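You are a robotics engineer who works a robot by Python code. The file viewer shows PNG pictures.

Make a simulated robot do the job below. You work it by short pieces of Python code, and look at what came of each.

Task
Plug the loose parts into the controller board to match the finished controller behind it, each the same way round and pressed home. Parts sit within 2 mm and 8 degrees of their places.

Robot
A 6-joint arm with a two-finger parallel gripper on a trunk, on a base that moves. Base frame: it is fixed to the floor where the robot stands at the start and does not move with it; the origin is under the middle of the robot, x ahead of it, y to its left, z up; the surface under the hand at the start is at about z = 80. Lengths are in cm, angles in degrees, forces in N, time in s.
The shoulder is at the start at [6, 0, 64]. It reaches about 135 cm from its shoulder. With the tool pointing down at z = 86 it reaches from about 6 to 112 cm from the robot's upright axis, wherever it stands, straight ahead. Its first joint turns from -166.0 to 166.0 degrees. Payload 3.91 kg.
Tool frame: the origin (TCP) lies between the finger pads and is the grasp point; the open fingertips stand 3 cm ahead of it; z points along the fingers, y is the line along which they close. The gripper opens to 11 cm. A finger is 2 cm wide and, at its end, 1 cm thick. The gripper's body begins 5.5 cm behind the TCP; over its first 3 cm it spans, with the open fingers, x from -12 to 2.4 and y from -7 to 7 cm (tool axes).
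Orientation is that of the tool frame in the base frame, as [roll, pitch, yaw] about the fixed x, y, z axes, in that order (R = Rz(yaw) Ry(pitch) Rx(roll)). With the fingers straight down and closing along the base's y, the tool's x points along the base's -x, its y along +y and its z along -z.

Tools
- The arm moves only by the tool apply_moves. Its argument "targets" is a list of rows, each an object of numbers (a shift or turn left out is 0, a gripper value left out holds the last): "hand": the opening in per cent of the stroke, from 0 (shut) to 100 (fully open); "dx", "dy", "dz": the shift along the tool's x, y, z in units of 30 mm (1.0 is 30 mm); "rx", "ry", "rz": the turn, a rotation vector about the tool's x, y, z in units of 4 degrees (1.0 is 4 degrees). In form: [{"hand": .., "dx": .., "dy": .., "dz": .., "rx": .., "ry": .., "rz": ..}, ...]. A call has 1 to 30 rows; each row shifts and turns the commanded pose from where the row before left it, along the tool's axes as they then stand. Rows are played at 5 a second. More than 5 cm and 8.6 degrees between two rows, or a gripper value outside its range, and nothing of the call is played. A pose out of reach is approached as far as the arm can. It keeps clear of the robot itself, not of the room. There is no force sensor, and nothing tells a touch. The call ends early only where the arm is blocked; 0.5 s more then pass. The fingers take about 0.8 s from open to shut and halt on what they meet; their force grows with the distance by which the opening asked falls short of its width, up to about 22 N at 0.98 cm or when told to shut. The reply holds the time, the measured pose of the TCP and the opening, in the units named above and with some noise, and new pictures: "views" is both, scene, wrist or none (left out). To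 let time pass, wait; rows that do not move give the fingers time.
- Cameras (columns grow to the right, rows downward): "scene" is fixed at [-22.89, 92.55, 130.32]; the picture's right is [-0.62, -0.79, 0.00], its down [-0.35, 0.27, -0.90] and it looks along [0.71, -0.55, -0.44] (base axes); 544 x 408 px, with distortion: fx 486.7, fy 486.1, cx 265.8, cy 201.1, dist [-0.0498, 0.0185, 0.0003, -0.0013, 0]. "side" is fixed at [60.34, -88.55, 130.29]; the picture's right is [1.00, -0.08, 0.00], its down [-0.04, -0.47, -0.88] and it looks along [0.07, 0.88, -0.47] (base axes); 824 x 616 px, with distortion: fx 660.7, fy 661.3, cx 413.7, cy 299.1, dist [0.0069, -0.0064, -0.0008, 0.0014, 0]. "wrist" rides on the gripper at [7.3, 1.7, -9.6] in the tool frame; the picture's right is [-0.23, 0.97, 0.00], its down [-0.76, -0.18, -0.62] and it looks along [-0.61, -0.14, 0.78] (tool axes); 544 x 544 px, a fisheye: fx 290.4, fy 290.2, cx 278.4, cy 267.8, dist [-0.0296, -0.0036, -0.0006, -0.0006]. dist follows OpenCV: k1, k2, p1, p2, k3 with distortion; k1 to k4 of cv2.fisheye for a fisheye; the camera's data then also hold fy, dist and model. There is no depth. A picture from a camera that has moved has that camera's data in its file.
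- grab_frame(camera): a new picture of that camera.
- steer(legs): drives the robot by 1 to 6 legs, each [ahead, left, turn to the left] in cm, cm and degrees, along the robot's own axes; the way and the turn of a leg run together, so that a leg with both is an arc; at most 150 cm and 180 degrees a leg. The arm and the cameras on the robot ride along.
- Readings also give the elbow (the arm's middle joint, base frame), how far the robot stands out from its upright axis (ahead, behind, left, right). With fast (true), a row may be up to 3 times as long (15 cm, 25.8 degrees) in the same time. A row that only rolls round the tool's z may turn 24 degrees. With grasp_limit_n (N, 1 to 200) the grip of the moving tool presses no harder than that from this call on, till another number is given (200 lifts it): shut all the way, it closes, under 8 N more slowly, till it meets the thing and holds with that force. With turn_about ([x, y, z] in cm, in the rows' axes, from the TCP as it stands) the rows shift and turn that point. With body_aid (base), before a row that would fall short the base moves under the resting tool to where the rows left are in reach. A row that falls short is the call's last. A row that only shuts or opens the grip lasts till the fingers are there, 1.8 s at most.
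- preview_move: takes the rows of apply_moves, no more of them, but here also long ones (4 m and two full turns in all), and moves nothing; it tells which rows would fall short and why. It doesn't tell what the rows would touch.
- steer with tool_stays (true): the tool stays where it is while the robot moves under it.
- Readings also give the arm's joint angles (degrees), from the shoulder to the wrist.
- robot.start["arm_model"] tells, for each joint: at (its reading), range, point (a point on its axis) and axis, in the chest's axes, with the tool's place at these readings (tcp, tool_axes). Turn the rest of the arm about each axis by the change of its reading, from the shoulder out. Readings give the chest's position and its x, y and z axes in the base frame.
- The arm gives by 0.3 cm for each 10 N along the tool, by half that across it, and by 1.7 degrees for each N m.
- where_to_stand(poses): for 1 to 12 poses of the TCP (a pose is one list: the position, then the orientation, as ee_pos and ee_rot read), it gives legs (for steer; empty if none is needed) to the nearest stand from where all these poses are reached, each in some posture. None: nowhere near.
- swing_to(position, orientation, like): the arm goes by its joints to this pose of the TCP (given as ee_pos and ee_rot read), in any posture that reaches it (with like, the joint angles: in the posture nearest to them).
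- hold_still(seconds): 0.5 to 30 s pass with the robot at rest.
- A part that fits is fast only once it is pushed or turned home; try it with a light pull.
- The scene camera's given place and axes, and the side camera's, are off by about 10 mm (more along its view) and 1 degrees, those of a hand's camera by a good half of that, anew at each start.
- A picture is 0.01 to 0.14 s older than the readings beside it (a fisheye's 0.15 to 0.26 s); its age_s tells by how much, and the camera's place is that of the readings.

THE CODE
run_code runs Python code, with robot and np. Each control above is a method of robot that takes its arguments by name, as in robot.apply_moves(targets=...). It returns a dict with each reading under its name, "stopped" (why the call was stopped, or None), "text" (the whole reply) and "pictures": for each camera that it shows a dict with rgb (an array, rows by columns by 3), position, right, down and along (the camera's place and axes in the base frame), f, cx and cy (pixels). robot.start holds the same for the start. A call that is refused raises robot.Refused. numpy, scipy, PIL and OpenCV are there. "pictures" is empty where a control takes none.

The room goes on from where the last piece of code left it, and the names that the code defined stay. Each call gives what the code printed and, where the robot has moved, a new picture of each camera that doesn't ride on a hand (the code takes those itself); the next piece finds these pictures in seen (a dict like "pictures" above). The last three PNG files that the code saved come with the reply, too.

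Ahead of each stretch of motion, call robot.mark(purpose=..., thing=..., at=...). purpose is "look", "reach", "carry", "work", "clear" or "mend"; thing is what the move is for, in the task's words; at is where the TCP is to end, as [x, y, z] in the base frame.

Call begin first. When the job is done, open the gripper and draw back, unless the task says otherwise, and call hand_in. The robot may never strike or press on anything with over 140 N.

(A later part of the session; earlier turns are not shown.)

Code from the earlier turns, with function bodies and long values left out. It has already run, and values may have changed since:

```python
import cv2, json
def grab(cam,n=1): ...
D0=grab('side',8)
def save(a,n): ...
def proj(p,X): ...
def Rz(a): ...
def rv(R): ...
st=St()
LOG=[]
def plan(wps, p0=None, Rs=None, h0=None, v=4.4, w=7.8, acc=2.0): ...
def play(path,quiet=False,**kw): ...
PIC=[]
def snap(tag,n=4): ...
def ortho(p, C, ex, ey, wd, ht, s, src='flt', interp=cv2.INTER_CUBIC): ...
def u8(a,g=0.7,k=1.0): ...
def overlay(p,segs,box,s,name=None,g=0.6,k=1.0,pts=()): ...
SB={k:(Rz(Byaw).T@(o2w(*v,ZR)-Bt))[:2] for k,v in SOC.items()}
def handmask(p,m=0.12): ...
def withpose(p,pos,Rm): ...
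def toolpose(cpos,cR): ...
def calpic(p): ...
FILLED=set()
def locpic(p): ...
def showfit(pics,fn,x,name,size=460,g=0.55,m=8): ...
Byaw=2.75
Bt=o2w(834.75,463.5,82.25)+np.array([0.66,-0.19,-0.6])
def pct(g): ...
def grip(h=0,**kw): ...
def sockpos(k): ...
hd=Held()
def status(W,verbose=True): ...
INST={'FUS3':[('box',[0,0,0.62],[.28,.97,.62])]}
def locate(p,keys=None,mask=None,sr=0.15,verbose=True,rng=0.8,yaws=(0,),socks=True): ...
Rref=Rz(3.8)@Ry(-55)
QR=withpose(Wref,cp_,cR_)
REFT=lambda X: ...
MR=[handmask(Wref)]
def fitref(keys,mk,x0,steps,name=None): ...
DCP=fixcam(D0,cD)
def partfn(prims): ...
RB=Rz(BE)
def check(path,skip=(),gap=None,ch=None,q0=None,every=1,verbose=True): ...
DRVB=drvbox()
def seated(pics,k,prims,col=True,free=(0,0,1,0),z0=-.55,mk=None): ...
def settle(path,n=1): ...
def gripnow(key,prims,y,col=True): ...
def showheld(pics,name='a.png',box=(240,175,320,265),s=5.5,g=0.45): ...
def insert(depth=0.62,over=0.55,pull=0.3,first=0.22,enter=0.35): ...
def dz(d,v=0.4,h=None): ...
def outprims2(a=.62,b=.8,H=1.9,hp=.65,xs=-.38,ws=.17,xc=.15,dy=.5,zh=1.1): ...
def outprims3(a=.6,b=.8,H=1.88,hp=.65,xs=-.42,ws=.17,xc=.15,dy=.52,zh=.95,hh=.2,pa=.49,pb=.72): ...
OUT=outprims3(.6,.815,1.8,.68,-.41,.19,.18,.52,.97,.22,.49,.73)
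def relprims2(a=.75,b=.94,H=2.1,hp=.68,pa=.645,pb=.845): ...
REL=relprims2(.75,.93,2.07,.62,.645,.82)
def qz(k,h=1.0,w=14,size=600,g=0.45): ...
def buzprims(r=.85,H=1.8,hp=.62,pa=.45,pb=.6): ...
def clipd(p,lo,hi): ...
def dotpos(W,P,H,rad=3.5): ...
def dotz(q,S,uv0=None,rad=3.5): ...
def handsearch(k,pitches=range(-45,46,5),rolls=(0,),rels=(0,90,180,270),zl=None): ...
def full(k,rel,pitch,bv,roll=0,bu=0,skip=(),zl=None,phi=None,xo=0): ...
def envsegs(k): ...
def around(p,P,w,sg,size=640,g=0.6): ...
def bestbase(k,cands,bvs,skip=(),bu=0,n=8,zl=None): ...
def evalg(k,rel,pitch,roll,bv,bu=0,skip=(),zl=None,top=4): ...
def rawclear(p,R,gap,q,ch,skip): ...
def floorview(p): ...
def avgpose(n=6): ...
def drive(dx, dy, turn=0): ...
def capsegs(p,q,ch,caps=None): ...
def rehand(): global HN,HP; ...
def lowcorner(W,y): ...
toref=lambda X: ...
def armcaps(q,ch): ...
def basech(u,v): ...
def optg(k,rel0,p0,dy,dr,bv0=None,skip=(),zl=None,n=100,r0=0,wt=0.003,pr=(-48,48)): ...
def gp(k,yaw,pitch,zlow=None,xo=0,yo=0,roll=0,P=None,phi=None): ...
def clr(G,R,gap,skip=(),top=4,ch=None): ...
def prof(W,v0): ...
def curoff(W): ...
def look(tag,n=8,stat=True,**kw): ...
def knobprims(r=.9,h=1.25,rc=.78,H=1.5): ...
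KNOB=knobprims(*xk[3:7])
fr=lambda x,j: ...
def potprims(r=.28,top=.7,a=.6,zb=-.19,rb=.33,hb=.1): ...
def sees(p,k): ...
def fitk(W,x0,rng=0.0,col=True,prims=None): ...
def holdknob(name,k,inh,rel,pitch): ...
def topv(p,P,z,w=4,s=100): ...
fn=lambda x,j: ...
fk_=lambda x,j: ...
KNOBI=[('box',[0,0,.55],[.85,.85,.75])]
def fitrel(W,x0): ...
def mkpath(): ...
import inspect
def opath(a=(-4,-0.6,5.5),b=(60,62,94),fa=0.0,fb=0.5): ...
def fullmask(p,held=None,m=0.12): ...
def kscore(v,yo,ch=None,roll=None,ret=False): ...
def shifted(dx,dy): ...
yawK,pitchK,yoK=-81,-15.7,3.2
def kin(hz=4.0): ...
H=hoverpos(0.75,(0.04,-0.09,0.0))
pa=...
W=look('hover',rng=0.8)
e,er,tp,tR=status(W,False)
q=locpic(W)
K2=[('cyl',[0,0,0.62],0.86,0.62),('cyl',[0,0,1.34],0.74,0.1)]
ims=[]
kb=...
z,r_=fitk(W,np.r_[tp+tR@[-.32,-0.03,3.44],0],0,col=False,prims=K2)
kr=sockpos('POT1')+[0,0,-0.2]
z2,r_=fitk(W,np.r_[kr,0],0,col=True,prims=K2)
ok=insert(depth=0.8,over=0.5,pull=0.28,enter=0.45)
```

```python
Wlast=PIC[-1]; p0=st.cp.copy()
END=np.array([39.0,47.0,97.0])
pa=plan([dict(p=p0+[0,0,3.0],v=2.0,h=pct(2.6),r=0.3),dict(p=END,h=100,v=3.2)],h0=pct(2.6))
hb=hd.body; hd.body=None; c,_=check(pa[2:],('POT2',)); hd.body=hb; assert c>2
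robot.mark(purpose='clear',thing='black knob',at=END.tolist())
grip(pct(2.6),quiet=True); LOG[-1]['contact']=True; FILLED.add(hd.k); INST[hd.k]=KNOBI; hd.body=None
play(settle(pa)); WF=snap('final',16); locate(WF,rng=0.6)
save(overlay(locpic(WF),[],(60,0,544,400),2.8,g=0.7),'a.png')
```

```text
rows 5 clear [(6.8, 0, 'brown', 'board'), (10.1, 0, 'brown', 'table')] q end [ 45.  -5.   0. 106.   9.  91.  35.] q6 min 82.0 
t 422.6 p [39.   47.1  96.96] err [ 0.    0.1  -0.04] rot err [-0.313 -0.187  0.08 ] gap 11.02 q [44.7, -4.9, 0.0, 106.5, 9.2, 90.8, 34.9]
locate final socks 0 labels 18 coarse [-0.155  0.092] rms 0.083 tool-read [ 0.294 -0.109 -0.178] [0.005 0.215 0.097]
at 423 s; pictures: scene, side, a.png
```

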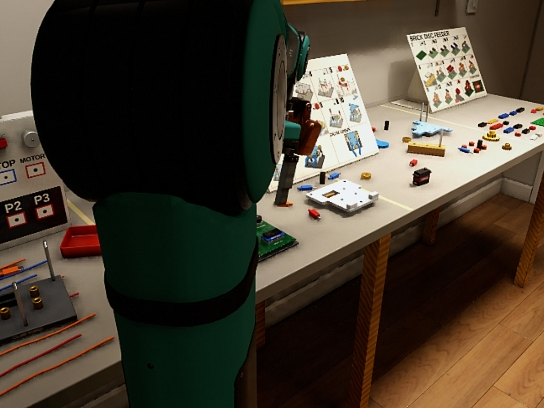

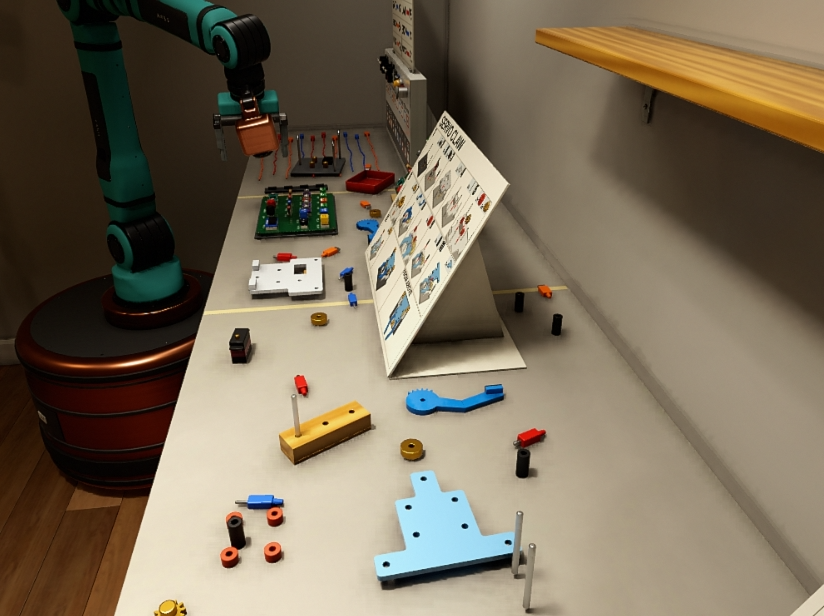

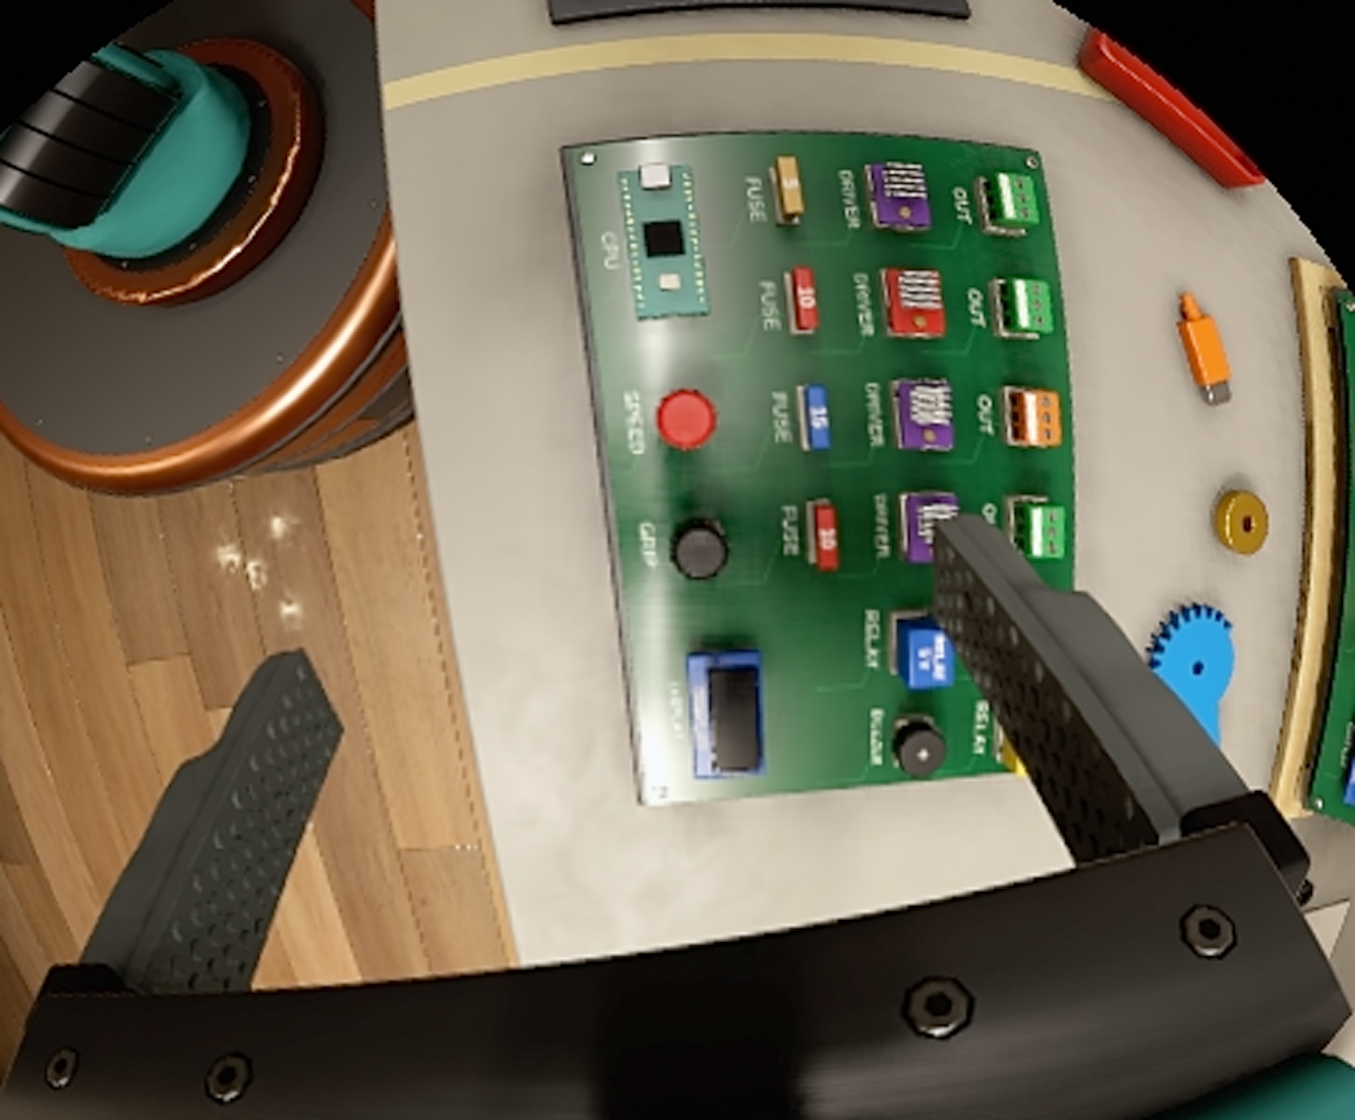

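```python
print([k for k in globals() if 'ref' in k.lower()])
# which stored wrist pictures see the reference best
cen=RB@np.array([76.5,44.3,88.6]); nrm=RB@np.array([-0.76,0,0.65]); L=[]
for i,p in enumerate(PIC):
    try: q=calpic(p)
    except Exception: continue
    d=cen-q['position']; dist=np.linalg.norm(d); ang=np.degrees(np.arccos(d@q['along']/dist)); inc=np.degrees(np.arccos(-d@nrm/dist)); uv=proj(q,cen)[0]
    if ang<50 and inc<55 and uv[1]<330: L.append((round(dist,1),i,p['tag'],round(ang),round(inc),np.round(uv)))
for l in sorted(L)[:25]: print(l)
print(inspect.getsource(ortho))
```

```text
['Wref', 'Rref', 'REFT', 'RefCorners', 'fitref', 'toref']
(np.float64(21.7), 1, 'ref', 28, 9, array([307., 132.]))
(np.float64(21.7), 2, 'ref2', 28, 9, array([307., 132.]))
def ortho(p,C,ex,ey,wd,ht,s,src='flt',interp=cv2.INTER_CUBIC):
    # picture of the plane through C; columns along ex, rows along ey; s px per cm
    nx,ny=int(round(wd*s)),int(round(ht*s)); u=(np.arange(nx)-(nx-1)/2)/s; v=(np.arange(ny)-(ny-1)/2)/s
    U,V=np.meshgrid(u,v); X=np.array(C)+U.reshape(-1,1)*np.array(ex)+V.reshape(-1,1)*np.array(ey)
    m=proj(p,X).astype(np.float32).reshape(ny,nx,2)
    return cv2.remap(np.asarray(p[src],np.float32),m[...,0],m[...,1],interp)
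at 423 s; pictures: none, as the robot has not moved
```

```python
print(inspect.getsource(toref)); print(REFT, np.shape(Rref), Rref)
a=overlay(PIC[2],[],(150,10,470,260),3.6,g=0.7)
Rb=Rz(Byaw); q=locpic(WF)
b=u8(ortho(q,Bt+[0,0,0.3],-Rb[:,1],-Rb[:,0],25.6,20,45),0.7)
print(a.shape,b.shape)
save(np.vstack([a,cv2.resize(b,(a.shape[1],a.shape[0]))]),'a.png')
```

```text
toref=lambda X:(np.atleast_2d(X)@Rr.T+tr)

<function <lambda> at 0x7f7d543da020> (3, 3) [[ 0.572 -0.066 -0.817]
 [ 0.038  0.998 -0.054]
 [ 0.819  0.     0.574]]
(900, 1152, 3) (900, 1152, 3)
at 423 s; pictures: a.png
```

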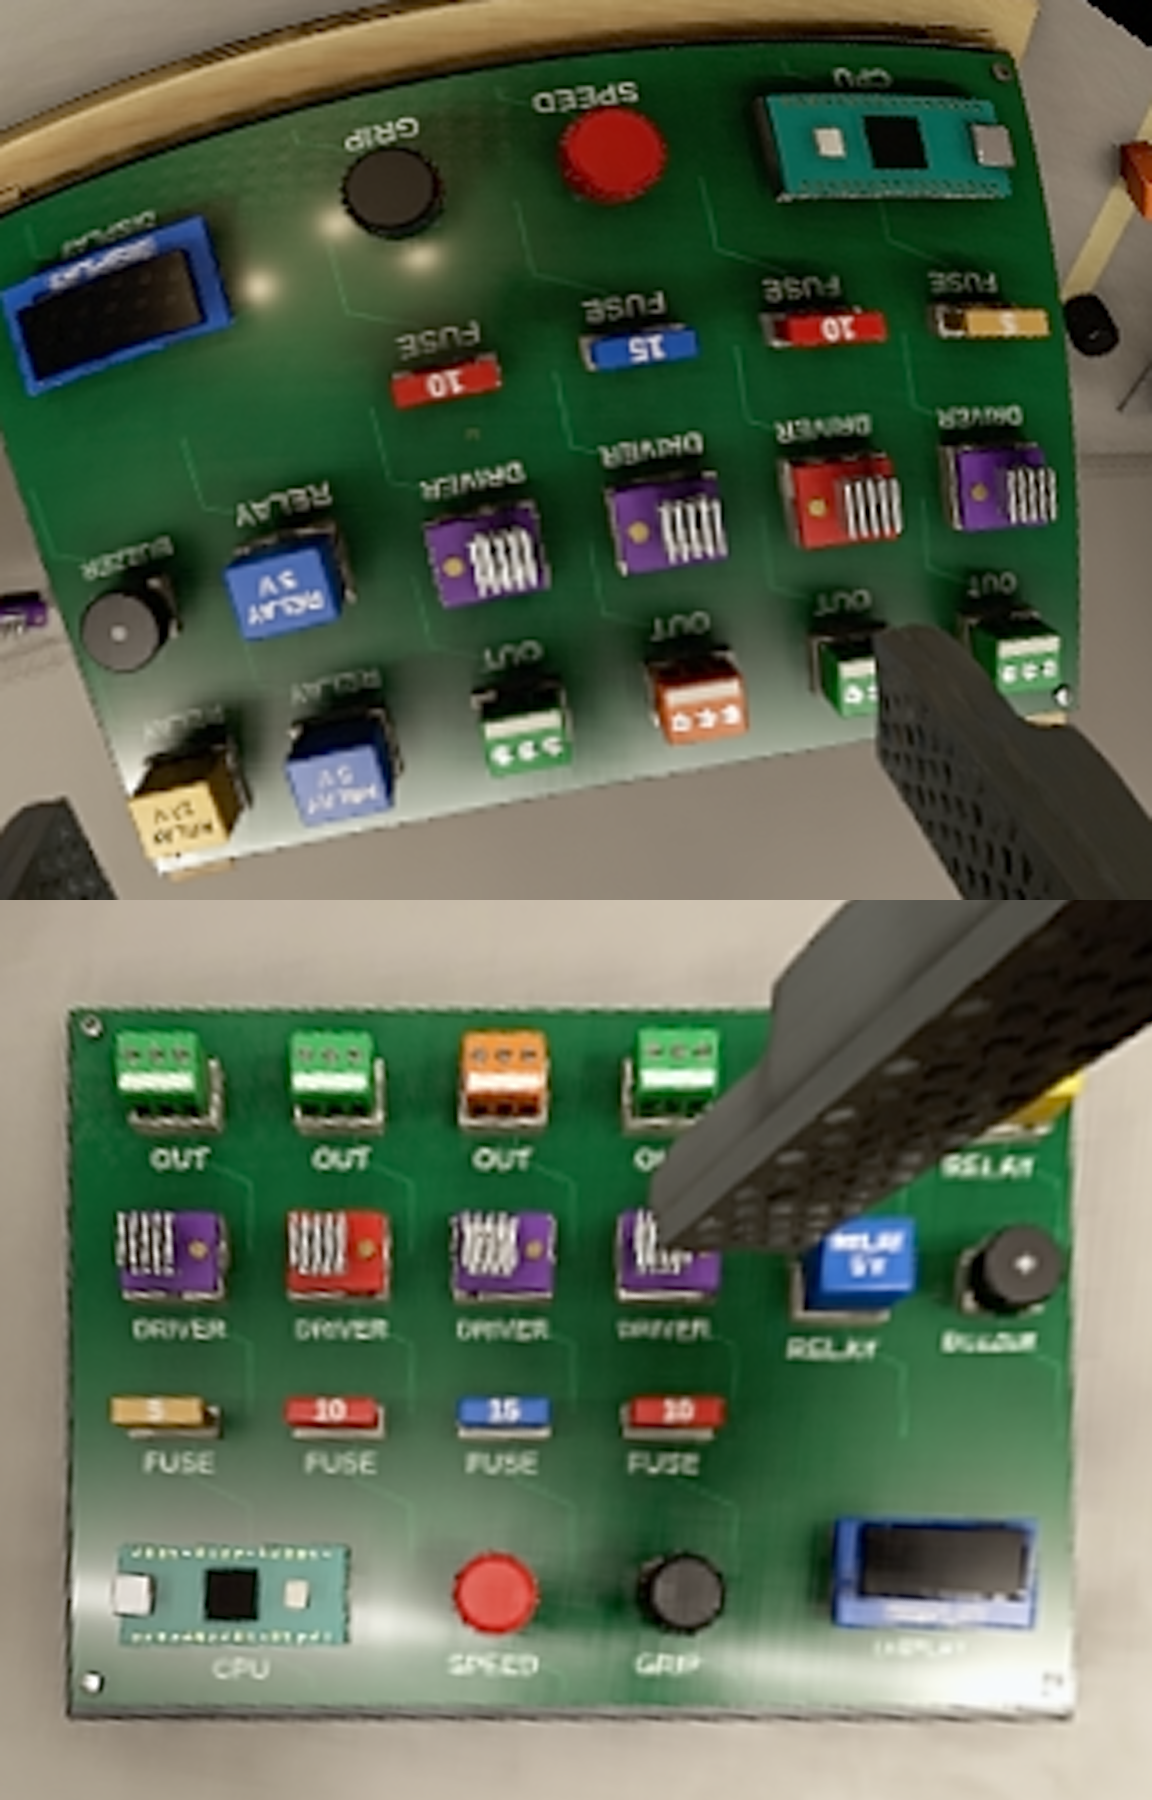

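```python
mods={k:v for k,v in globals().items() if isinstance(v,list) and len(v) and isinstance(v[0],tuple) and len(v[0])>=3 and isinstance(v[0][0],str) and v[0][0] in('box','cyl')}
for k,v in mods.items(): print(k,len(v),v[0][:4])
idx=[(i,p['tag'],np.round(p['tp'],1)) for i,p in enumerate(PIC) if 'loc' in p][-32:]
for t in idx: print(t)
```

```text
FUSEI 1 ('box', [0, 0, 0.62], [0.28, 0.97, 0.62])
HAND 7 ('box', [0, 0, -6.5], [2.4, 5.5, 1.0])
DRV 9 ('box', [0, 0, 0.86], [0.82, 1.04, 0.14])
pr 2 ('box', [0, 0, 1.425], [0.75, 0.94, 0.7750000000000001])
DRVI 2 ('box', [0, 0, 0.25], [0.84, 1.06, 0.22])
DRVB 3 ('box', [0, 0, 0.86], [0.82, 1.04, 0.14], {0: 200, 1: 200, 2: 200, 3: 200, 4: 200, 5: 200})
DIS 3 ('box', [0, 0, 0.86], [1.2, 2.19, 0.14], {0: 200, 1: 200, 2: 200, 3: 200, 4: 200, 5: 200})
DISI 2 ('box', [0, 0, 0.25], [1.22, 2.22, 0.22])
CPU 5 ('box', [0, 0, 0.86], [1.07, 2.48, 0.11], {0: 200, 1: 200, 2: 200, 3: 200, 4: 200, 5: 200})
CPUI 2 ('box', [0, 0, 0.25], [1.1, 2.5, 0.22])
OUT 9 ('box', [0, 0, 1.24], [0.6, 0.815, 0.56])
OUTI 1 ('box', [0, 0, 0.6], [0.65, 0.85, 0.62])
REL 2 ('box', [0, 0, 1.345], [0.75, 0.93, 0.7249999999999999])
RELI 1 ('box', [0, 0, 0.68], [0.76, 0.94, 0.68])
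BUZ 3 ('cyl', [0, 0, 1.11], 0.85, 0.49000000000000005)
BUZI 1 ('cyl', [0, 0, 0.54], 0.87, 0.56)
KNOB 2 ('cyl', [0, 0, np.float64(0.5499244614941537)], np.float64(0.9332701573749219), np.float64(0.5499244614941537))
KNOBI 1 ('box', [0, 0, 0.55], [0.85, 0.85, 0.75])
K2 2 ('cyl', [0, 0, 0.62], 0.86, 0.62)
(156, 'in', array([51.6, 59.8, 85.5]))
(157, 'pressed', array([51.6, 59.8, 85.4]))
(158, 'pull', array([51.6, 59.8, 85.4]))
(166, 'hover', array([48.2, 58.6, 86.7]))
(167, 'mouth', array([47.9, 58.5, 86.2]))
(168, 'in', array([48. , 58.7, 85.7]))
(169, 'pressed', array([48. , 58.6, 85.5]))
(170, 'pull', array([48. , 58.6, 85.5]))
(175, 'hover', array([40.8, 52.2, 86.6]))
(176, 'mouth', array([40.8, 52.2, 86.1]))
(177, 'in', array([40.7, 52.1, 85.4]))
(178, 'pressed', array([40.6, 52.2, 85.2]))
(179, 'pull', array([40.6, 52.2, 85.1]))
(185, 'hover', array([48.7, 43.9, 86.7]))
(186, 'mouth', array([48.8, 43.7, 86.2]))
(187, 'mouth', array([48.8, 43.8, 86.1]))
(188, 'in', array([48.6, 44. , 85.8]))
(189, 'nudge', array([48.8, 43.7, 85.5]))
(190, 'pressed', array([48.7, 43.9, 85.4]))
(191, 'pull', array([48.7, 43.8, 85.4]))
(196, 'hover', array([52.2, 50.8, 86.6]))
(197, 'mouth', array([52.1, 51. , 86. ]))
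(198, 'in', array([52. , 51. , 85.5]))
(199, 'pressed', array([52.1, 51.1, 85.5]))
(200, 'pull', array([52.1, 51.1, 85.5]))
(205, 'hover', array([41.1, 46.4, 86.4]))
(206, 'mouth', array([41. , 46.6, 86.1]))
(207, 'in', array([40.9, 46.8, 85.8]))
(208, 'nudge', array([41.1, 46.7, 85.4]))
(209, 'pressed', array([41.1, 46.7, 85.1]))
(210, 'pull', array([41.1, 46.7, 85.1]))
(211, 'final', array([39. , 47.1, 97. ]))
at 423 s; pictures: none, as the robot has not moved
```

```python
FUSM=[('box',[0,0,1.2],[0.25,0.95,0.62])]
def vis(i,k):
    q=locpic(PIC[i]); uv=proj(q,sockpos(k)+[0,0,.6])[0]; m=handmask(PIC[i],0.1); u,v=int(uv[0]),int(uv[1])
    return 10<u<534 and 10<v<534 and np.hypot(u-278,v-268)<262 and not m[v-6:v+7,u-6:u+7].any()
for ks,pr,col in ((('FUS1','FUS2','FUS3','FUS4'),FUSM,True),(('DRV1','DRV2','DRV3','DRV4'),DRVB,True),(('OUT1','OUT2','OUT3','OUT4'),OUT,False),(('REL1','REL2','REL3'),REL,True),(('POT1','POT2'),[(p[0],list(np.array(p[1])+[0,0,.4]),*p[2:]) for p in KNOB],False)):
    for k in ks:
        ii=[i for i in (185,191,196,200,205,210,211) if vis(i,k) and not(k=='OUT3' and i<205) and not(k=='POT2' and i<211) and not(k=='REL3' and i<192)]
        if not ii: print(k,'no view'); continue
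        pics=[locpic(PIC[i]) for i in ii]
        x1,r1,_=seated(pics,k,pr,col=col,free=(0,0,1,0),z0=-.6)
        x2,r2,_=seated(pics,k,pr,col=col,free=(1,1,1,1),z0=-.6)
        print(k,ii,'z only',round(x1[2],2),'free',np.round(x2,2),round(r2,1))
```

```text
FUS1 [196, 200, 211] z only -0.5 free [ 0.03 -0.07 -0.44  0.26] 30.6
FUS2 [185, 191, 196, 200, 205, 210, 211] z only -0.46 free [ 0.03 -0.01 -0.43  0.12] 35.5
FUS3 [185, 191, 196, 200, 205, 210, 211] z only -0.42 free [ 0.03  0.03 -0.42  0.08] 29.2
FUS4 [185, 191, 196, 200, 205, 210, 211] z only -0.48 free [ 0.02  0.02 -0.47 -0.18] 35.3
DRV1 [185, 191, 196, 200, 211] z only -0.59 free [ 0.   -0.01 -0.58 -0.02] 26.9
DRV2 [185, 191, 196, 200, 205, 210, 211] z only -0.62 free [-0.    0.   -0.62  0.32] 31.6
DRV3 [185, 191, 196, 205, 210, 211] z only -0.61 free [-0.02  0.   -0.58 -0.39] 25.1
DRV4 [185, 191, 205, 210] z only -0.52 free [-0.03  0.02 -0.45 -0.41] 25.4
OUT1 [185, 191, 196, 200, 211] z only -0.51 free [-0.01 -0.   -0.51  0.45] 32.9
OUT2 [185, 191, 196, 200, 211] z only -0.5 free [-0.01  0.01 -0.5  -0.56] 30.2
OUT3 [205, 210, 211] z only -0.49 free [-0.05  0.   -0.42 -0.04] 34.8
OUT4 [205, 210] z only -0.35 free [ 0.02  0.02 -0.38  0.4 ] 39.4
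REL1 [185, 191, 205, 210] z only -0.46 free [ 0.06 -0.08 -0.56  0.36] 29.5
REL2 no view
REL3 [205, 210] z only -0.33 free [-0.18  0.17  0.05 -0.3 ] 31.4
POT1 [185, 191, 196, 200, 205, 210, 211] z only -0.3 free [-0.03 -0.   -0.34 -3.57] 30.0
POT2 [211] z only -0.3 free [ 0.11 -0.24 -1.47  0.  ] 21.7
at 423 s; pictures: none, as the robot has not moved
```

```python
for k in ('OUT1','OUT2','OUT3','OUT4'):
    pics=[locpic(PIC[i]) for i in (205,210)]
    print(k,[round(seated(pics,k,OUT,col=c,free=(0,0,1,0),z0=-.6)[0][2],2) for c in (False,True)])
for k in ('DRV1','DRV2','DRV3','DRV4'):
    pics=[locpic(PIC[i]) for i in (205,210)]
    print(k,round(seated(pics,k,DRVB,free=(0,0,1,0),z0=-.6)[0][2],2))
for k in ('REL1','REL3'):
    pics=[locpic(PIC[i]) for i in (205,210)]
    print(k,round(seated(pics,k,REL,free=(0,0,1,0),z0=-.6)[0][2],2))
a=overlay(locpic(PIC[205]),[],(320,0,520,330),3.0,g=0.7)
Sn=grab('side',8); b=overlay(withpose(Sn,*DCP),[],(245,170,355,250),9,g=0.7)
h=max(a.shape[0],b.shape[0]); pad=lambda im:np.pad(im,((0,h-im.shape[0]),(0,0),(0,0)))
save(np.hstack([pad(a),pad(b)]),'a.png')
save(np.hstack([u8(np.asarray(D0['flt'] if 'flt' in D0 else D0['rgb'],np.float32),0.8),u8(np.asarray(Sn['flt'],np.float32),0.8)]),'b.png')
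```

```text
OUT1 [np.float64(-0.67), np.float64(-0.83)]
OUT2 [np.float64(-0.49), np.float64(-0.49)]
OUT3 [np.float64(-0.49), np.float64(-0.49)]
OUT4 [np.float64(-0.35), np.float64(-0.41)]
DRV1 -0.59
DRV2 -0.63
DRV3 -0.61
DRV4 -0.53
REL1 -0.44
REL3 -0.33
at 423 s; pictures: a.png, b.png
```

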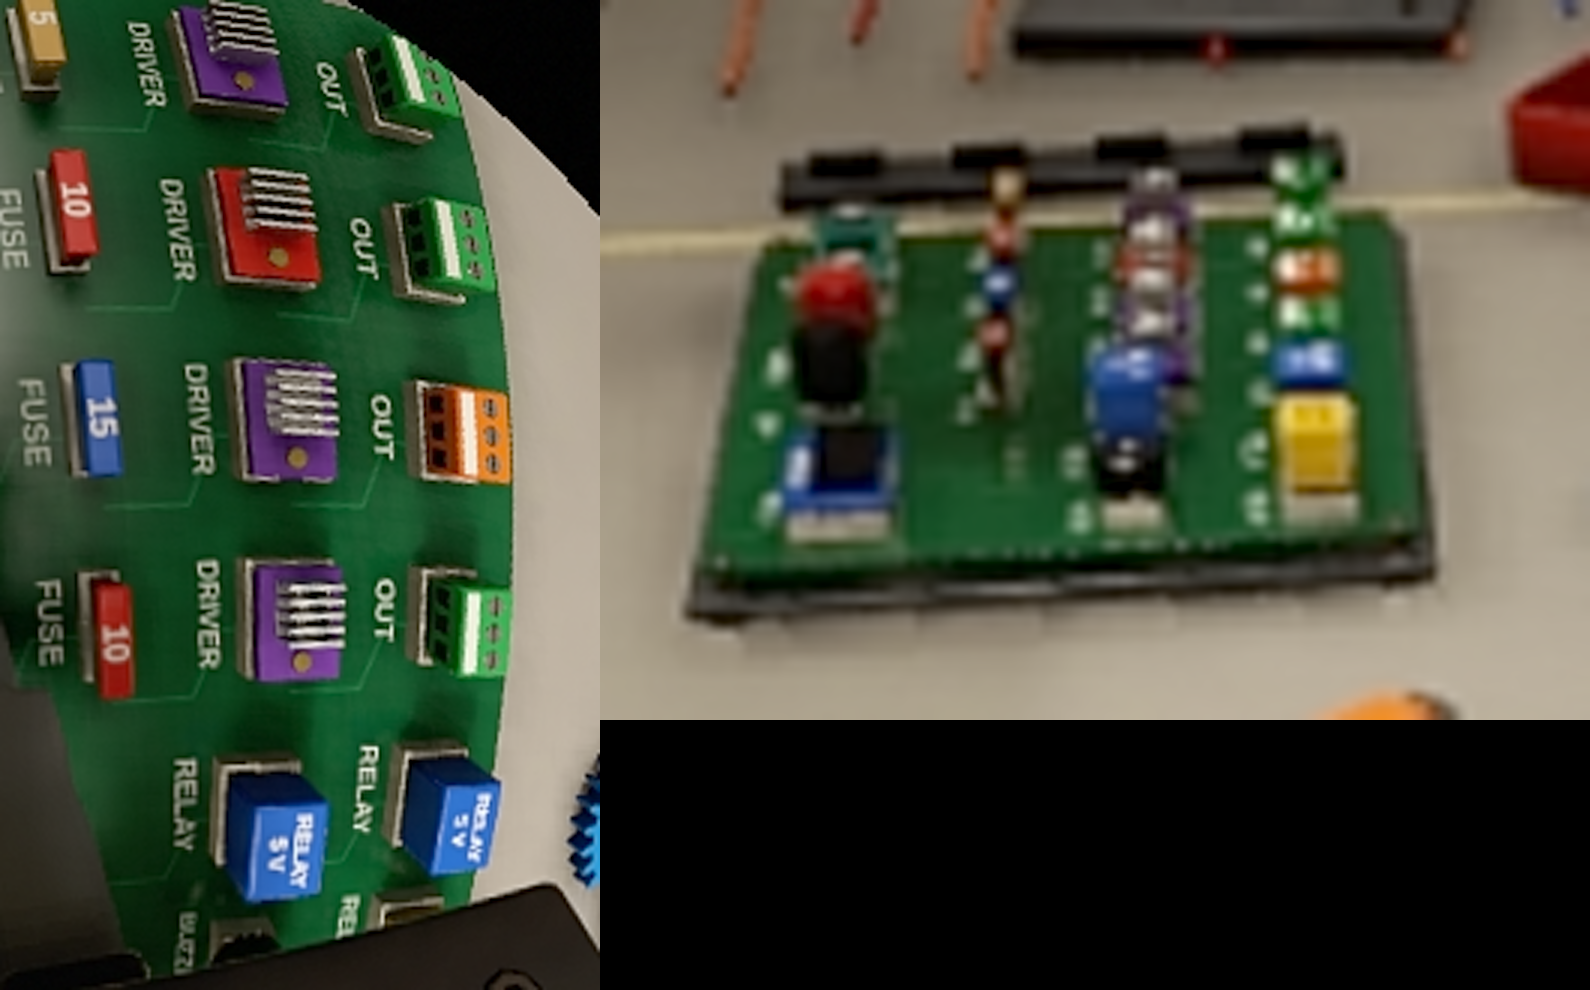

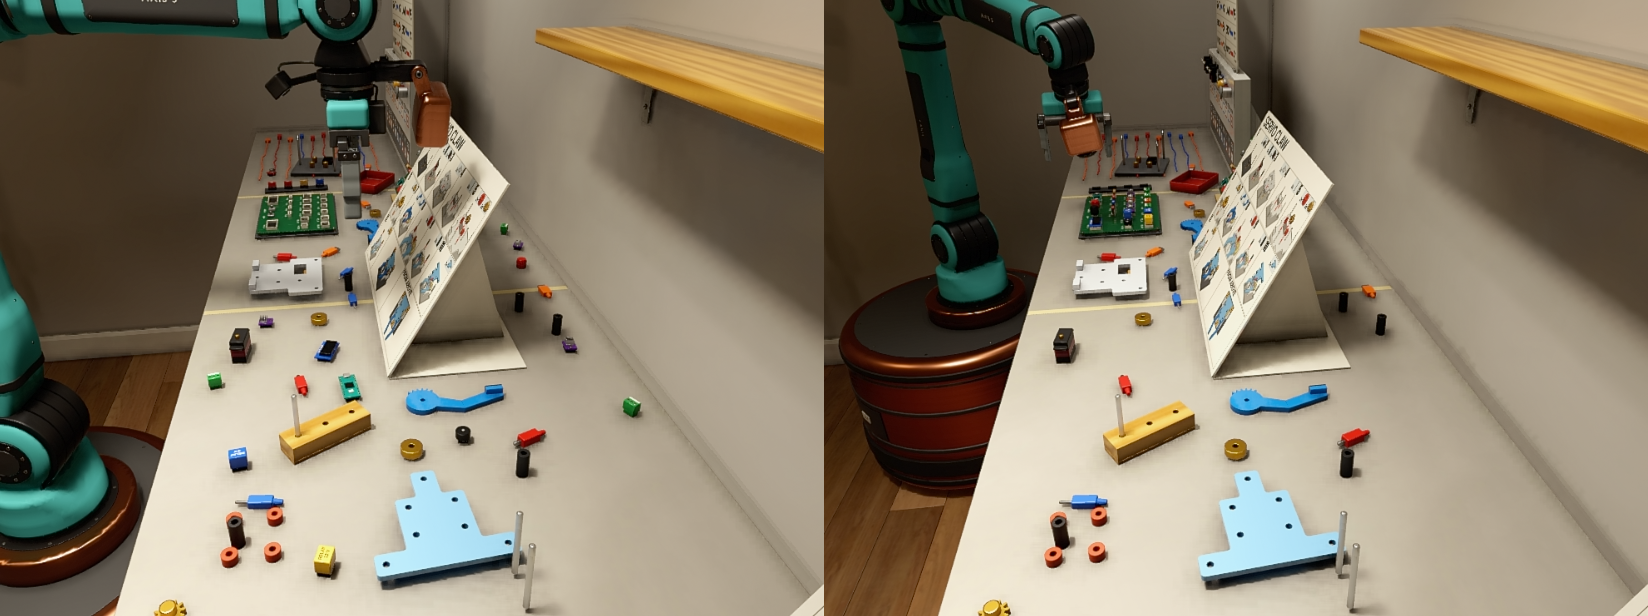

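```python
locs=[(i,p['tag'],np.round(p['tp'],1)) for i,p in enumerate(PIC) if 'loc' in p and p['tag'] in('hover','pull','check','final')]
def near(i): 
    t=PIC[i]['tp']; return min(SB,key=lambda k:np.linalg.norm((sockpos(k)-t)[:2]))
print([(i,t,near(i)) for i,t,_ in locs])
```

```text
[(17, 'hover', 'FUS1'), (21, 'pull', 'FUS1'), (25, 'hover', 'FUS2'), (30, 'pull', 'FUS2'), (34, 'hover', 'FUS4'), (38, 'pull', 'FUS4'), (42, 'hover', 'DRV2'), (48, 'pull', 'DRV2'), (52, 'hover', 'DRV3'), (57, 'pull', 'DRV3'), (61, 'hover', 'DIS1'), (65, 'pull', 'DIS1'), (73, 'hover', 'CPU1'), (77, 'pull', 'CPU1'), (83, 'pull', 'CPU1'), (88, 'pull', 'CPU1'), (92, 'hover', 'OUT4'), (97, 'pull', 'OUT4'), (101, 'hover', 'REL1'), (106, 'pull', 'REL1'), (110, 'hover', 'REL2'), (115, 'pull', 'REL2'), (121, 'hover', 'BUZ1'), (126, 'pull', 'BUZ1'), (127, 'check', 'BUZ1'), (131, 'hover', 'OUT2'), (136, 'pull', 'OUT2'), (144, 'hover', 'DRV4'), (148, 'pull', 'DRV4'), (154, 'hover', 'OUT1'), (158, 'pull', 'OUT1'), (166, 'hover', 'DRV1'), (170, 'pull', 'DRV1'), (175, 'hover', 'POT1'), (179, 'pull', 'POT1'), (185, 'hover', 'REL3'), (191, 'pull', 'REL3'), (196, 'hover', 'OUT3'), (200, 'pull', 'OUT3'), (205, 'hover', 'POT2'), (210, 'pull', 'POT2'), (211, 'final', 'POT2')]
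at 423 s; pictures: none, as the robot has not moved
```

```python
def allviews(k,pr,after,col):
    ii=[i for i,t,_ in locs if i>after and vis(i,k)]; out=[]
    for i in ii: out.append((i,round(float(seated([locpic(PIC[i])],k,pr,col=col,free=(0,0,1,0),z0=-.55)[0][2]),2)))
    x2,r2,_=seated([locpic(PIC[i]) for i in ii],k,pr,col=col,free=(1,1,1,1),z0=-.55)
    print(k,out,'all free',np.round(x2,2))
allviews('OUT4',OUT,97,False); allviews('OUT2',OUT,136,False); allviews('REL1',REL,106,True); allviews('REL2',REL,115,True); allviews('REL3',REL,191,True); allviews('DRV4',DRVB,148,True)
q=locpic(PIC[205]); ims=[]
for k,pr in (('OUT2',OUT),('OUT3',OUT),('OUT4',OUT),('REL1',REL),('REL3',REL)):
    ims.append(showfit([q],partfn(pr),np.r_[sockpos(k)+[0,0,-.52],Byaw],None,size=380,m=10,g=0.7))
save(np.hstack(ims),'a.png')
```

```text
OUT4 [(101, -0.34), (106, -0.35), (110, -0.35), (115, -0.34), (121, -0.36), (126, -0.35), (127, -0.35), (131, -0.4), (136, -0.4), (144, -0.35), (148, -0.36), (154, -0.4), (158, -0.4), (175, -0.37), (179, -0.37), (205, -0.35), (210, -0.35)] all free [ 0.01  0.02 -0.37 -0.12]
OUT2 [(144, -0.51), (148, -0.51), (154, -0.67), (158, -0.66), (166, -0.51), (170, -0.5), (175, -0.51), (179, -0.51), (185, -0.5), (191, -0.5), (196, -0.6), (200, -0.5), (211, -0.52)] all free [-0.01  0.   -0.5  -0.3 ]
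REL1 [(110, -0.44), (115, -0.49), (131, -0.31), (136, -0.32), (148, -0.4), (175, -0.47), (179, -0.48), (185, -0.47), (191, -0.51), (205, -0.44), (210, -0.44)] all free [-0.03 -0.01 -0.42 -0.18]
REL2 [(131, -0.55), (136, -0.45), (175, -0.54), (179, -0.5)] all free [ 0.02  0.01 -0.51 -0.98]
REL3 [(205, -0.31), (210, -0.34)] all free [-0.18  0.17  0.06 -0.22]
DRV4 [(175, -0.55), (179, -0.55), (185, -0.51), (191, -0.48), (205, -0.53), (210, -0.53)] all free [-0.04  0.02 -0.46 -0.34]
at 423 s; pictures: a.png
```

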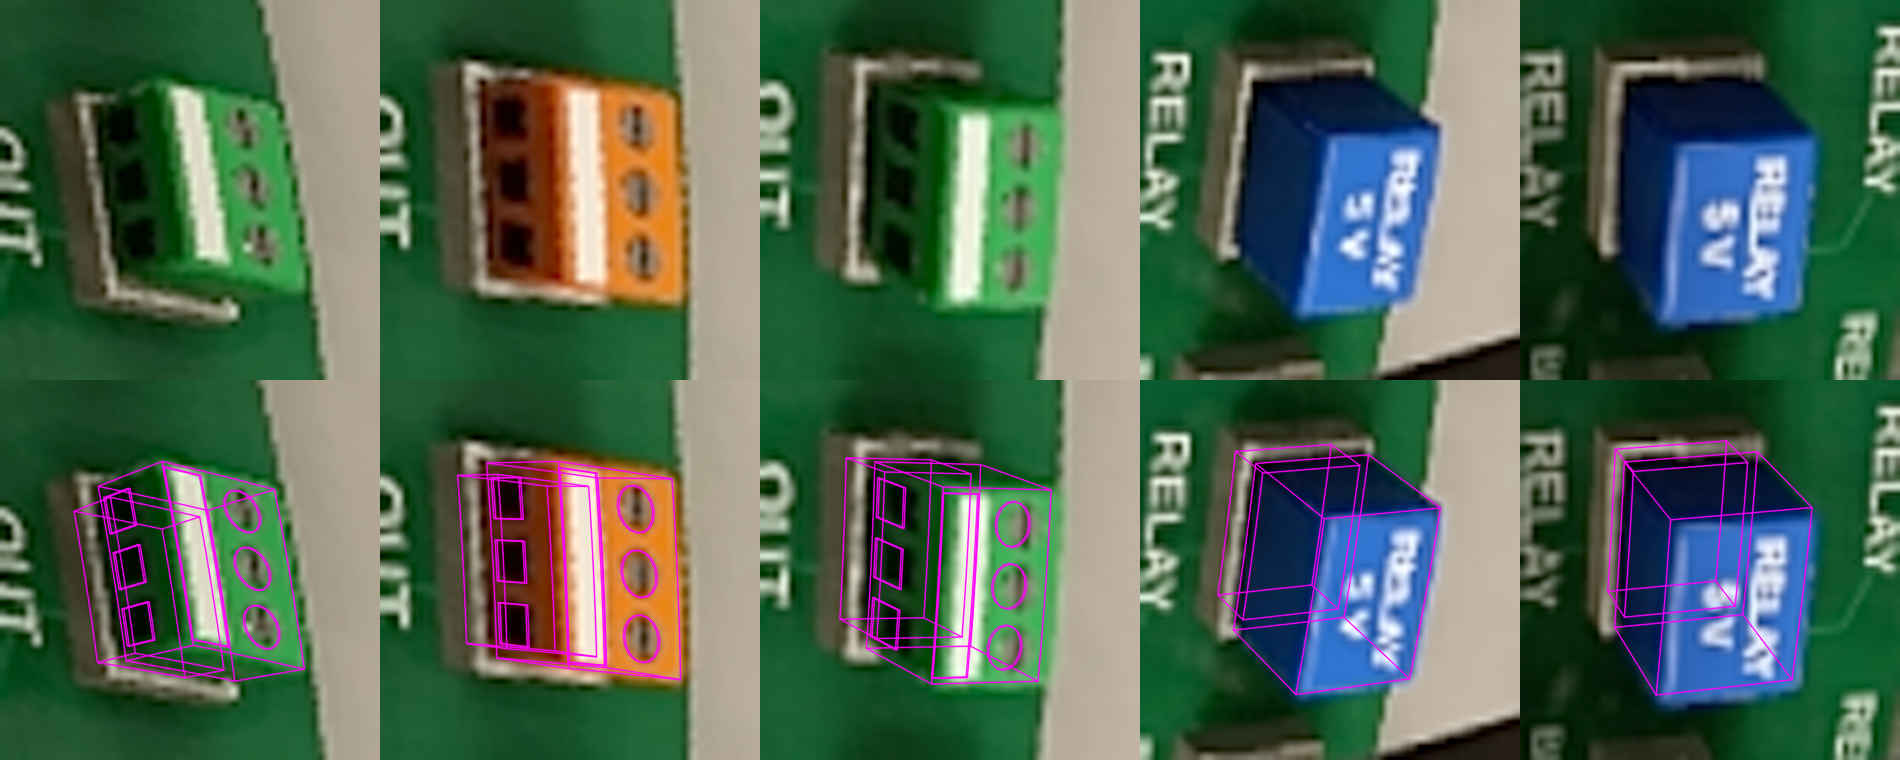

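```python
last=None
for i,p in enumerate(PIC):
    if 'loc' not in p or p['tag'] in('final',): continue
    tp,tR=toolpose(*p['loc']); k=near(i)
    if k!=last: print('---',k); last=k
    d=tp-p['cp']; print(i,p['tag'].ljust(8),'z',round(tp[2],3),'act-cmd',np.round(d,2),'rot',np.round(rv(tR@p['cR'].T),2),'gap',p['gap'])
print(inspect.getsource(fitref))
```

```text
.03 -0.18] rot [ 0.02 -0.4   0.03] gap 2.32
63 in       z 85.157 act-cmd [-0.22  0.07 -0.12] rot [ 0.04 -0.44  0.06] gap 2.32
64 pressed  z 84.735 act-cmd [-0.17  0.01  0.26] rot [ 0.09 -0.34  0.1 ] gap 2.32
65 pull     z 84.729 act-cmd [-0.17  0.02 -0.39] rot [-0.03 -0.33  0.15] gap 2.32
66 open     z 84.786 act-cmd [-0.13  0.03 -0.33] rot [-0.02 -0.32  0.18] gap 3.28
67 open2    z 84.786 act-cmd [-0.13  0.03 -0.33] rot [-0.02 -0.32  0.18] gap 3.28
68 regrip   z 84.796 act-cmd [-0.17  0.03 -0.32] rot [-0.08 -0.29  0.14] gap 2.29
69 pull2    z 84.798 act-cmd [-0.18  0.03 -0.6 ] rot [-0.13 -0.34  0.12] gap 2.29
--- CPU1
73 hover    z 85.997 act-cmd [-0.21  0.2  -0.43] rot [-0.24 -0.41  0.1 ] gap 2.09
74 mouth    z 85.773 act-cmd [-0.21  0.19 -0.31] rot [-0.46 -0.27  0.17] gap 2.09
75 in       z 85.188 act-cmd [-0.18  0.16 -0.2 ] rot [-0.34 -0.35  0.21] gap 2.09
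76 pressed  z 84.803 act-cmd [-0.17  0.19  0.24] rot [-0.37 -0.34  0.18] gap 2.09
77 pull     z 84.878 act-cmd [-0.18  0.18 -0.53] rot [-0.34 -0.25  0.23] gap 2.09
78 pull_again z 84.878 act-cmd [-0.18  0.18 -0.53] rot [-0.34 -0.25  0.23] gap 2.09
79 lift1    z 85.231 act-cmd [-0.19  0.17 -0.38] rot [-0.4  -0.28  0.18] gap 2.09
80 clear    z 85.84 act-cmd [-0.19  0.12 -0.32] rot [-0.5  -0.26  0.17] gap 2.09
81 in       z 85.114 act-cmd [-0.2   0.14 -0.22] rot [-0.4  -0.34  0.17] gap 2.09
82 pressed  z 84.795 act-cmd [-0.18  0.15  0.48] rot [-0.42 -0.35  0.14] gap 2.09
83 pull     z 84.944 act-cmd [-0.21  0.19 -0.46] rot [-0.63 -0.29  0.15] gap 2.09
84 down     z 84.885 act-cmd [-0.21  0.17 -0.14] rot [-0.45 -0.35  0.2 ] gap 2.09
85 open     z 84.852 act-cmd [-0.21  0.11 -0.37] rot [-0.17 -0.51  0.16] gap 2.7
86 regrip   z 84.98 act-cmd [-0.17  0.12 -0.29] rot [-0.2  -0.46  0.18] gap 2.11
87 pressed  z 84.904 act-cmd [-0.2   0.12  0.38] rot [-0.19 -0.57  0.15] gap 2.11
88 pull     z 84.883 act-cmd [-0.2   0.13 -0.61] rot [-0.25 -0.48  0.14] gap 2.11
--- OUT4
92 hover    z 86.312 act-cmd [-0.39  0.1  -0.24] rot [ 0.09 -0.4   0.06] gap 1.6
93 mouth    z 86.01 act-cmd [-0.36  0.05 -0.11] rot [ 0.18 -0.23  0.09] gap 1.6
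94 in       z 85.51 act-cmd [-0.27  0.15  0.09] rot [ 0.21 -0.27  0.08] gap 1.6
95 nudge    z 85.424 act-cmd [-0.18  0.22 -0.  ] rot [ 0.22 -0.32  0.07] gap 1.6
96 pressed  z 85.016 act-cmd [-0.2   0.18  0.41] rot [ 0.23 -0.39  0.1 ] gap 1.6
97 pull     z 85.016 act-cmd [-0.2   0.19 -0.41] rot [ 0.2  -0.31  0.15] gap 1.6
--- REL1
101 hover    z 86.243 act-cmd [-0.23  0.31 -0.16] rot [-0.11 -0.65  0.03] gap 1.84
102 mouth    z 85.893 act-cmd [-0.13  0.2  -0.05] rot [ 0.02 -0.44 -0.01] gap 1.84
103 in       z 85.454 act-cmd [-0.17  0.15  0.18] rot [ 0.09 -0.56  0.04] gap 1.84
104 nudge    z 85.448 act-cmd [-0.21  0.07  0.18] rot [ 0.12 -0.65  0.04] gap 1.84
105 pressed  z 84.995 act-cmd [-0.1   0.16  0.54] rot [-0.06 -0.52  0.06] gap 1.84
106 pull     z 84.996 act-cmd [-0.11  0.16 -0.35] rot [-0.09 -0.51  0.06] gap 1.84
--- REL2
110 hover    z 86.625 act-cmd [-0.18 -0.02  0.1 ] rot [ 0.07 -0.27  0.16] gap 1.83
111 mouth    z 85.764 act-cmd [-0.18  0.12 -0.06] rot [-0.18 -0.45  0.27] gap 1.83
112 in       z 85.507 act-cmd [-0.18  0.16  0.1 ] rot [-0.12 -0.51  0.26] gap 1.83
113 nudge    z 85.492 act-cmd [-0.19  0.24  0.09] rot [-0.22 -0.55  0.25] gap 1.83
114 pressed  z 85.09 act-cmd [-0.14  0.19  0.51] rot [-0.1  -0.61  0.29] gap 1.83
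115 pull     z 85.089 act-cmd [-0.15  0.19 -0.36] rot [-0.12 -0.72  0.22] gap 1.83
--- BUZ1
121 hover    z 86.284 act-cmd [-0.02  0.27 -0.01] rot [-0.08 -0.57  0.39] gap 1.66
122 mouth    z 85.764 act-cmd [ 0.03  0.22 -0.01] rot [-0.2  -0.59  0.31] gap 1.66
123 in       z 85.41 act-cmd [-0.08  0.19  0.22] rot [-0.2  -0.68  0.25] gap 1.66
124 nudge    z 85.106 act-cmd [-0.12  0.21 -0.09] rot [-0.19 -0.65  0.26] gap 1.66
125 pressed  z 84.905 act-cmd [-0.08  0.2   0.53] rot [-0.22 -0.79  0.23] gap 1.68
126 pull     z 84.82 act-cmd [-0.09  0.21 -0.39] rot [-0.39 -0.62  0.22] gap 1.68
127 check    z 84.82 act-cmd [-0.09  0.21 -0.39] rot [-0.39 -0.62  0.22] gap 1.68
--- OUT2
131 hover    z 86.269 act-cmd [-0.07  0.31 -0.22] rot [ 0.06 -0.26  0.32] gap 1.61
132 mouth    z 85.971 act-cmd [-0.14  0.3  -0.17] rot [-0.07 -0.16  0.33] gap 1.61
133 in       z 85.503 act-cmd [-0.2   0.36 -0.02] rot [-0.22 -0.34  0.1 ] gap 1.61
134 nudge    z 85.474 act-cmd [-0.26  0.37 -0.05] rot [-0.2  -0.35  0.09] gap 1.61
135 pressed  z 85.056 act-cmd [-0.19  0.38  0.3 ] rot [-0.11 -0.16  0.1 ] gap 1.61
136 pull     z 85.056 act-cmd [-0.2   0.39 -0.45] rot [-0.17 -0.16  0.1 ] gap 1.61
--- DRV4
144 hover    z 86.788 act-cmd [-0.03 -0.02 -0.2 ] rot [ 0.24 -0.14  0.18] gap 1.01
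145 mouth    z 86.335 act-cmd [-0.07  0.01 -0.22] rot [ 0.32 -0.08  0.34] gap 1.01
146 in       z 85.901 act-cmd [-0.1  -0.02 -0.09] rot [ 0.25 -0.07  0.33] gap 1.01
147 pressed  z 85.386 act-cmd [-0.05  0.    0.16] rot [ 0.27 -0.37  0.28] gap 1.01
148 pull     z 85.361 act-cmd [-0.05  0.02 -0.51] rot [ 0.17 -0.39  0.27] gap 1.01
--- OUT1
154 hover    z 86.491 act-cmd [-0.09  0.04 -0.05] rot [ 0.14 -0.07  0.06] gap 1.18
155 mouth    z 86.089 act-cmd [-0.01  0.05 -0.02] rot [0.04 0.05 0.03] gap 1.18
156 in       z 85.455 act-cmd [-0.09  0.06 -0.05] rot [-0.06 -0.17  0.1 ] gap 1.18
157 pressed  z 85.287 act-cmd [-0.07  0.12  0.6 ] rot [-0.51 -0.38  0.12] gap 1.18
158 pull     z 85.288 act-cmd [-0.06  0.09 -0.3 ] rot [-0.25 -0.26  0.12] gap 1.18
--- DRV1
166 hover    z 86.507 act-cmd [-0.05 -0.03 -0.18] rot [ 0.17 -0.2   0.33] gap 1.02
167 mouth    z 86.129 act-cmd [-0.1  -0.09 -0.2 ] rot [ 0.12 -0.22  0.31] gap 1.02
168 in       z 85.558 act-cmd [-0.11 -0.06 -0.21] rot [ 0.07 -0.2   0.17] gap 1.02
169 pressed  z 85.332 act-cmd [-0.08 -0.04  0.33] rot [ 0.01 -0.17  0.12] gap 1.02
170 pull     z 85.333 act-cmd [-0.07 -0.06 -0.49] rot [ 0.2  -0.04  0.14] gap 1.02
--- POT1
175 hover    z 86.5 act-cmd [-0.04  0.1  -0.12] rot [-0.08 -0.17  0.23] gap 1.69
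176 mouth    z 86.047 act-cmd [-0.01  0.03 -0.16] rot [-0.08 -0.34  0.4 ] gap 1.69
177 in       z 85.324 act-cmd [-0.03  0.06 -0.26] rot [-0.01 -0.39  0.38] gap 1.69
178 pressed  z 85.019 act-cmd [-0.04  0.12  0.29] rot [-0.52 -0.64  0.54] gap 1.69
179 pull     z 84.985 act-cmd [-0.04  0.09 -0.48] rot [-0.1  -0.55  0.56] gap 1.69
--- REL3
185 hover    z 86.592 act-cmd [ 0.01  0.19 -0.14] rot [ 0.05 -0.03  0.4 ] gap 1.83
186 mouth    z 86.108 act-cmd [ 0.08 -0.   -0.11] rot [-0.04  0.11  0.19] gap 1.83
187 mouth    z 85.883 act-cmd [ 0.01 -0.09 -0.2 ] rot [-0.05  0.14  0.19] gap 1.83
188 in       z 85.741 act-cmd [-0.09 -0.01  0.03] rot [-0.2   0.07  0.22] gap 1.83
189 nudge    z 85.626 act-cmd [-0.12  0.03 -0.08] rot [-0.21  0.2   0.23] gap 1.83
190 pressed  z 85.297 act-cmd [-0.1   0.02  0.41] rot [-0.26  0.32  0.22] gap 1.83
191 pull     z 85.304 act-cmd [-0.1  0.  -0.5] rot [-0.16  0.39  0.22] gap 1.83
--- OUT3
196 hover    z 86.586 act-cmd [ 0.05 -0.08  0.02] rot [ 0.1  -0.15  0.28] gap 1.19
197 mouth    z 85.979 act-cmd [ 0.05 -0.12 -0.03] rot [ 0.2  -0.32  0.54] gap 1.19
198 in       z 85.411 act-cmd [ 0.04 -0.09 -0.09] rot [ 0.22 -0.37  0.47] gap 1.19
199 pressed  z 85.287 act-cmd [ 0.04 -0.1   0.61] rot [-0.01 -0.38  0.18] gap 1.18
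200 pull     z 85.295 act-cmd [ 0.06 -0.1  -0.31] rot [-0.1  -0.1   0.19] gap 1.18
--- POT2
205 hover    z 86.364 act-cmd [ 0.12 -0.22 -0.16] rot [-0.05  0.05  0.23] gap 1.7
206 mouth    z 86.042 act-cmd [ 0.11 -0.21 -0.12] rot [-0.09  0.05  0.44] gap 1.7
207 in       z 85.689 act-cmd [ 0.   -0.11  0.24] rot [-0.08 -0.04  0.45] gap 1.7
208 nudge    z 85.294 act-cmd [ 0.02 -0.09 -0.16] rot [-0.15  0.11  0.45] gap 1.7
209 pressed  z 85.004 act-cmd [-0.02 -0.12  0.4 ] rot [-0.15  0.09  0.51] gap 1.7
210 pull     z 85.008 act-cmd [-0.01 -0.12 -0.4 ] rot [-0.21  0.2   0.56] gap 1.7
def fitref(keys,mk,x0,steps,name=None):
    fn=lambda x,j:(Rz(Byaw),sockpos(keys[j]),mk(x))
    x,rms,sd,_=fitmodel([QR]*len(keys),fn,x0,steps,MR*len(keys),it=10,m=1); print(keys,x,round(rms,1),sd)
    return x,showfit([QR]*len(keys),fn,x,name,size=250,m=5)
at 423 s; pictures: none, as the robot has not moved
```

```python
for ks,pr,col in ((('OUT1','OUT3','OUT4'),OUT,False),(('OUT1','OUT3','OUT4'),OUT,True),(('REL1','REL2','REL3'),REL,True),(('DRV1','DRV2','DRV3','DRV4'),DRVB,True),(('FUS1','FUS2','FUS3','FUS4'),FUSM,True)):
    print([(k,[round(float(seated([QR],k,pr,col=col,free=(0,0,1,0),z0=z0,mk=MR)[0][2]),2) for z0 in(-.55,-.35)]) for k in ks])
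ims=[]
for k,pr in (('OUT1',OUT),('OUT3',OUT),('OUT4',OUT),('REL1',REL),('REL3',REL)):
    ims.append(showfit([QR],partfn(pr),np.r_[sockpos(k)+[0,0,-.5],Byaw],None,size=380,m=10,g=0.6))
save(np.hstack(ims),'a.png')
```

```text
[('OUT1', [-0.47, -0.47]), ('OUT3', [-0.51, -0.5]), ('OUT4', [-0.53, -0.53])]
[('OUT1', [-0.5, -0.49]), ('OUT3', [-0.49, -0.49]), ('OUT4', [-0.48, -0.49])]
[('REL1', [-0.28, -0.28]), ('REL2', [-0.43, -0.43]), ('REL3', [-0.13, -0.13])]
[('DRV1', [-0.61, -0.61]), ('DRV2', [-0.58, -0.57]), ('DRV3', [-0.66, -0.66]), ('DRV4', [-0.58, -0.58])]
[('FUS1', [-0.52, -0.52]), ('FUS2', [-0.45, -0.45]), ('FUS3', [-0.31, -0.31]), ('FUS4', [-0.06, -0.08])]
at 423 s; pictures: a.png
```

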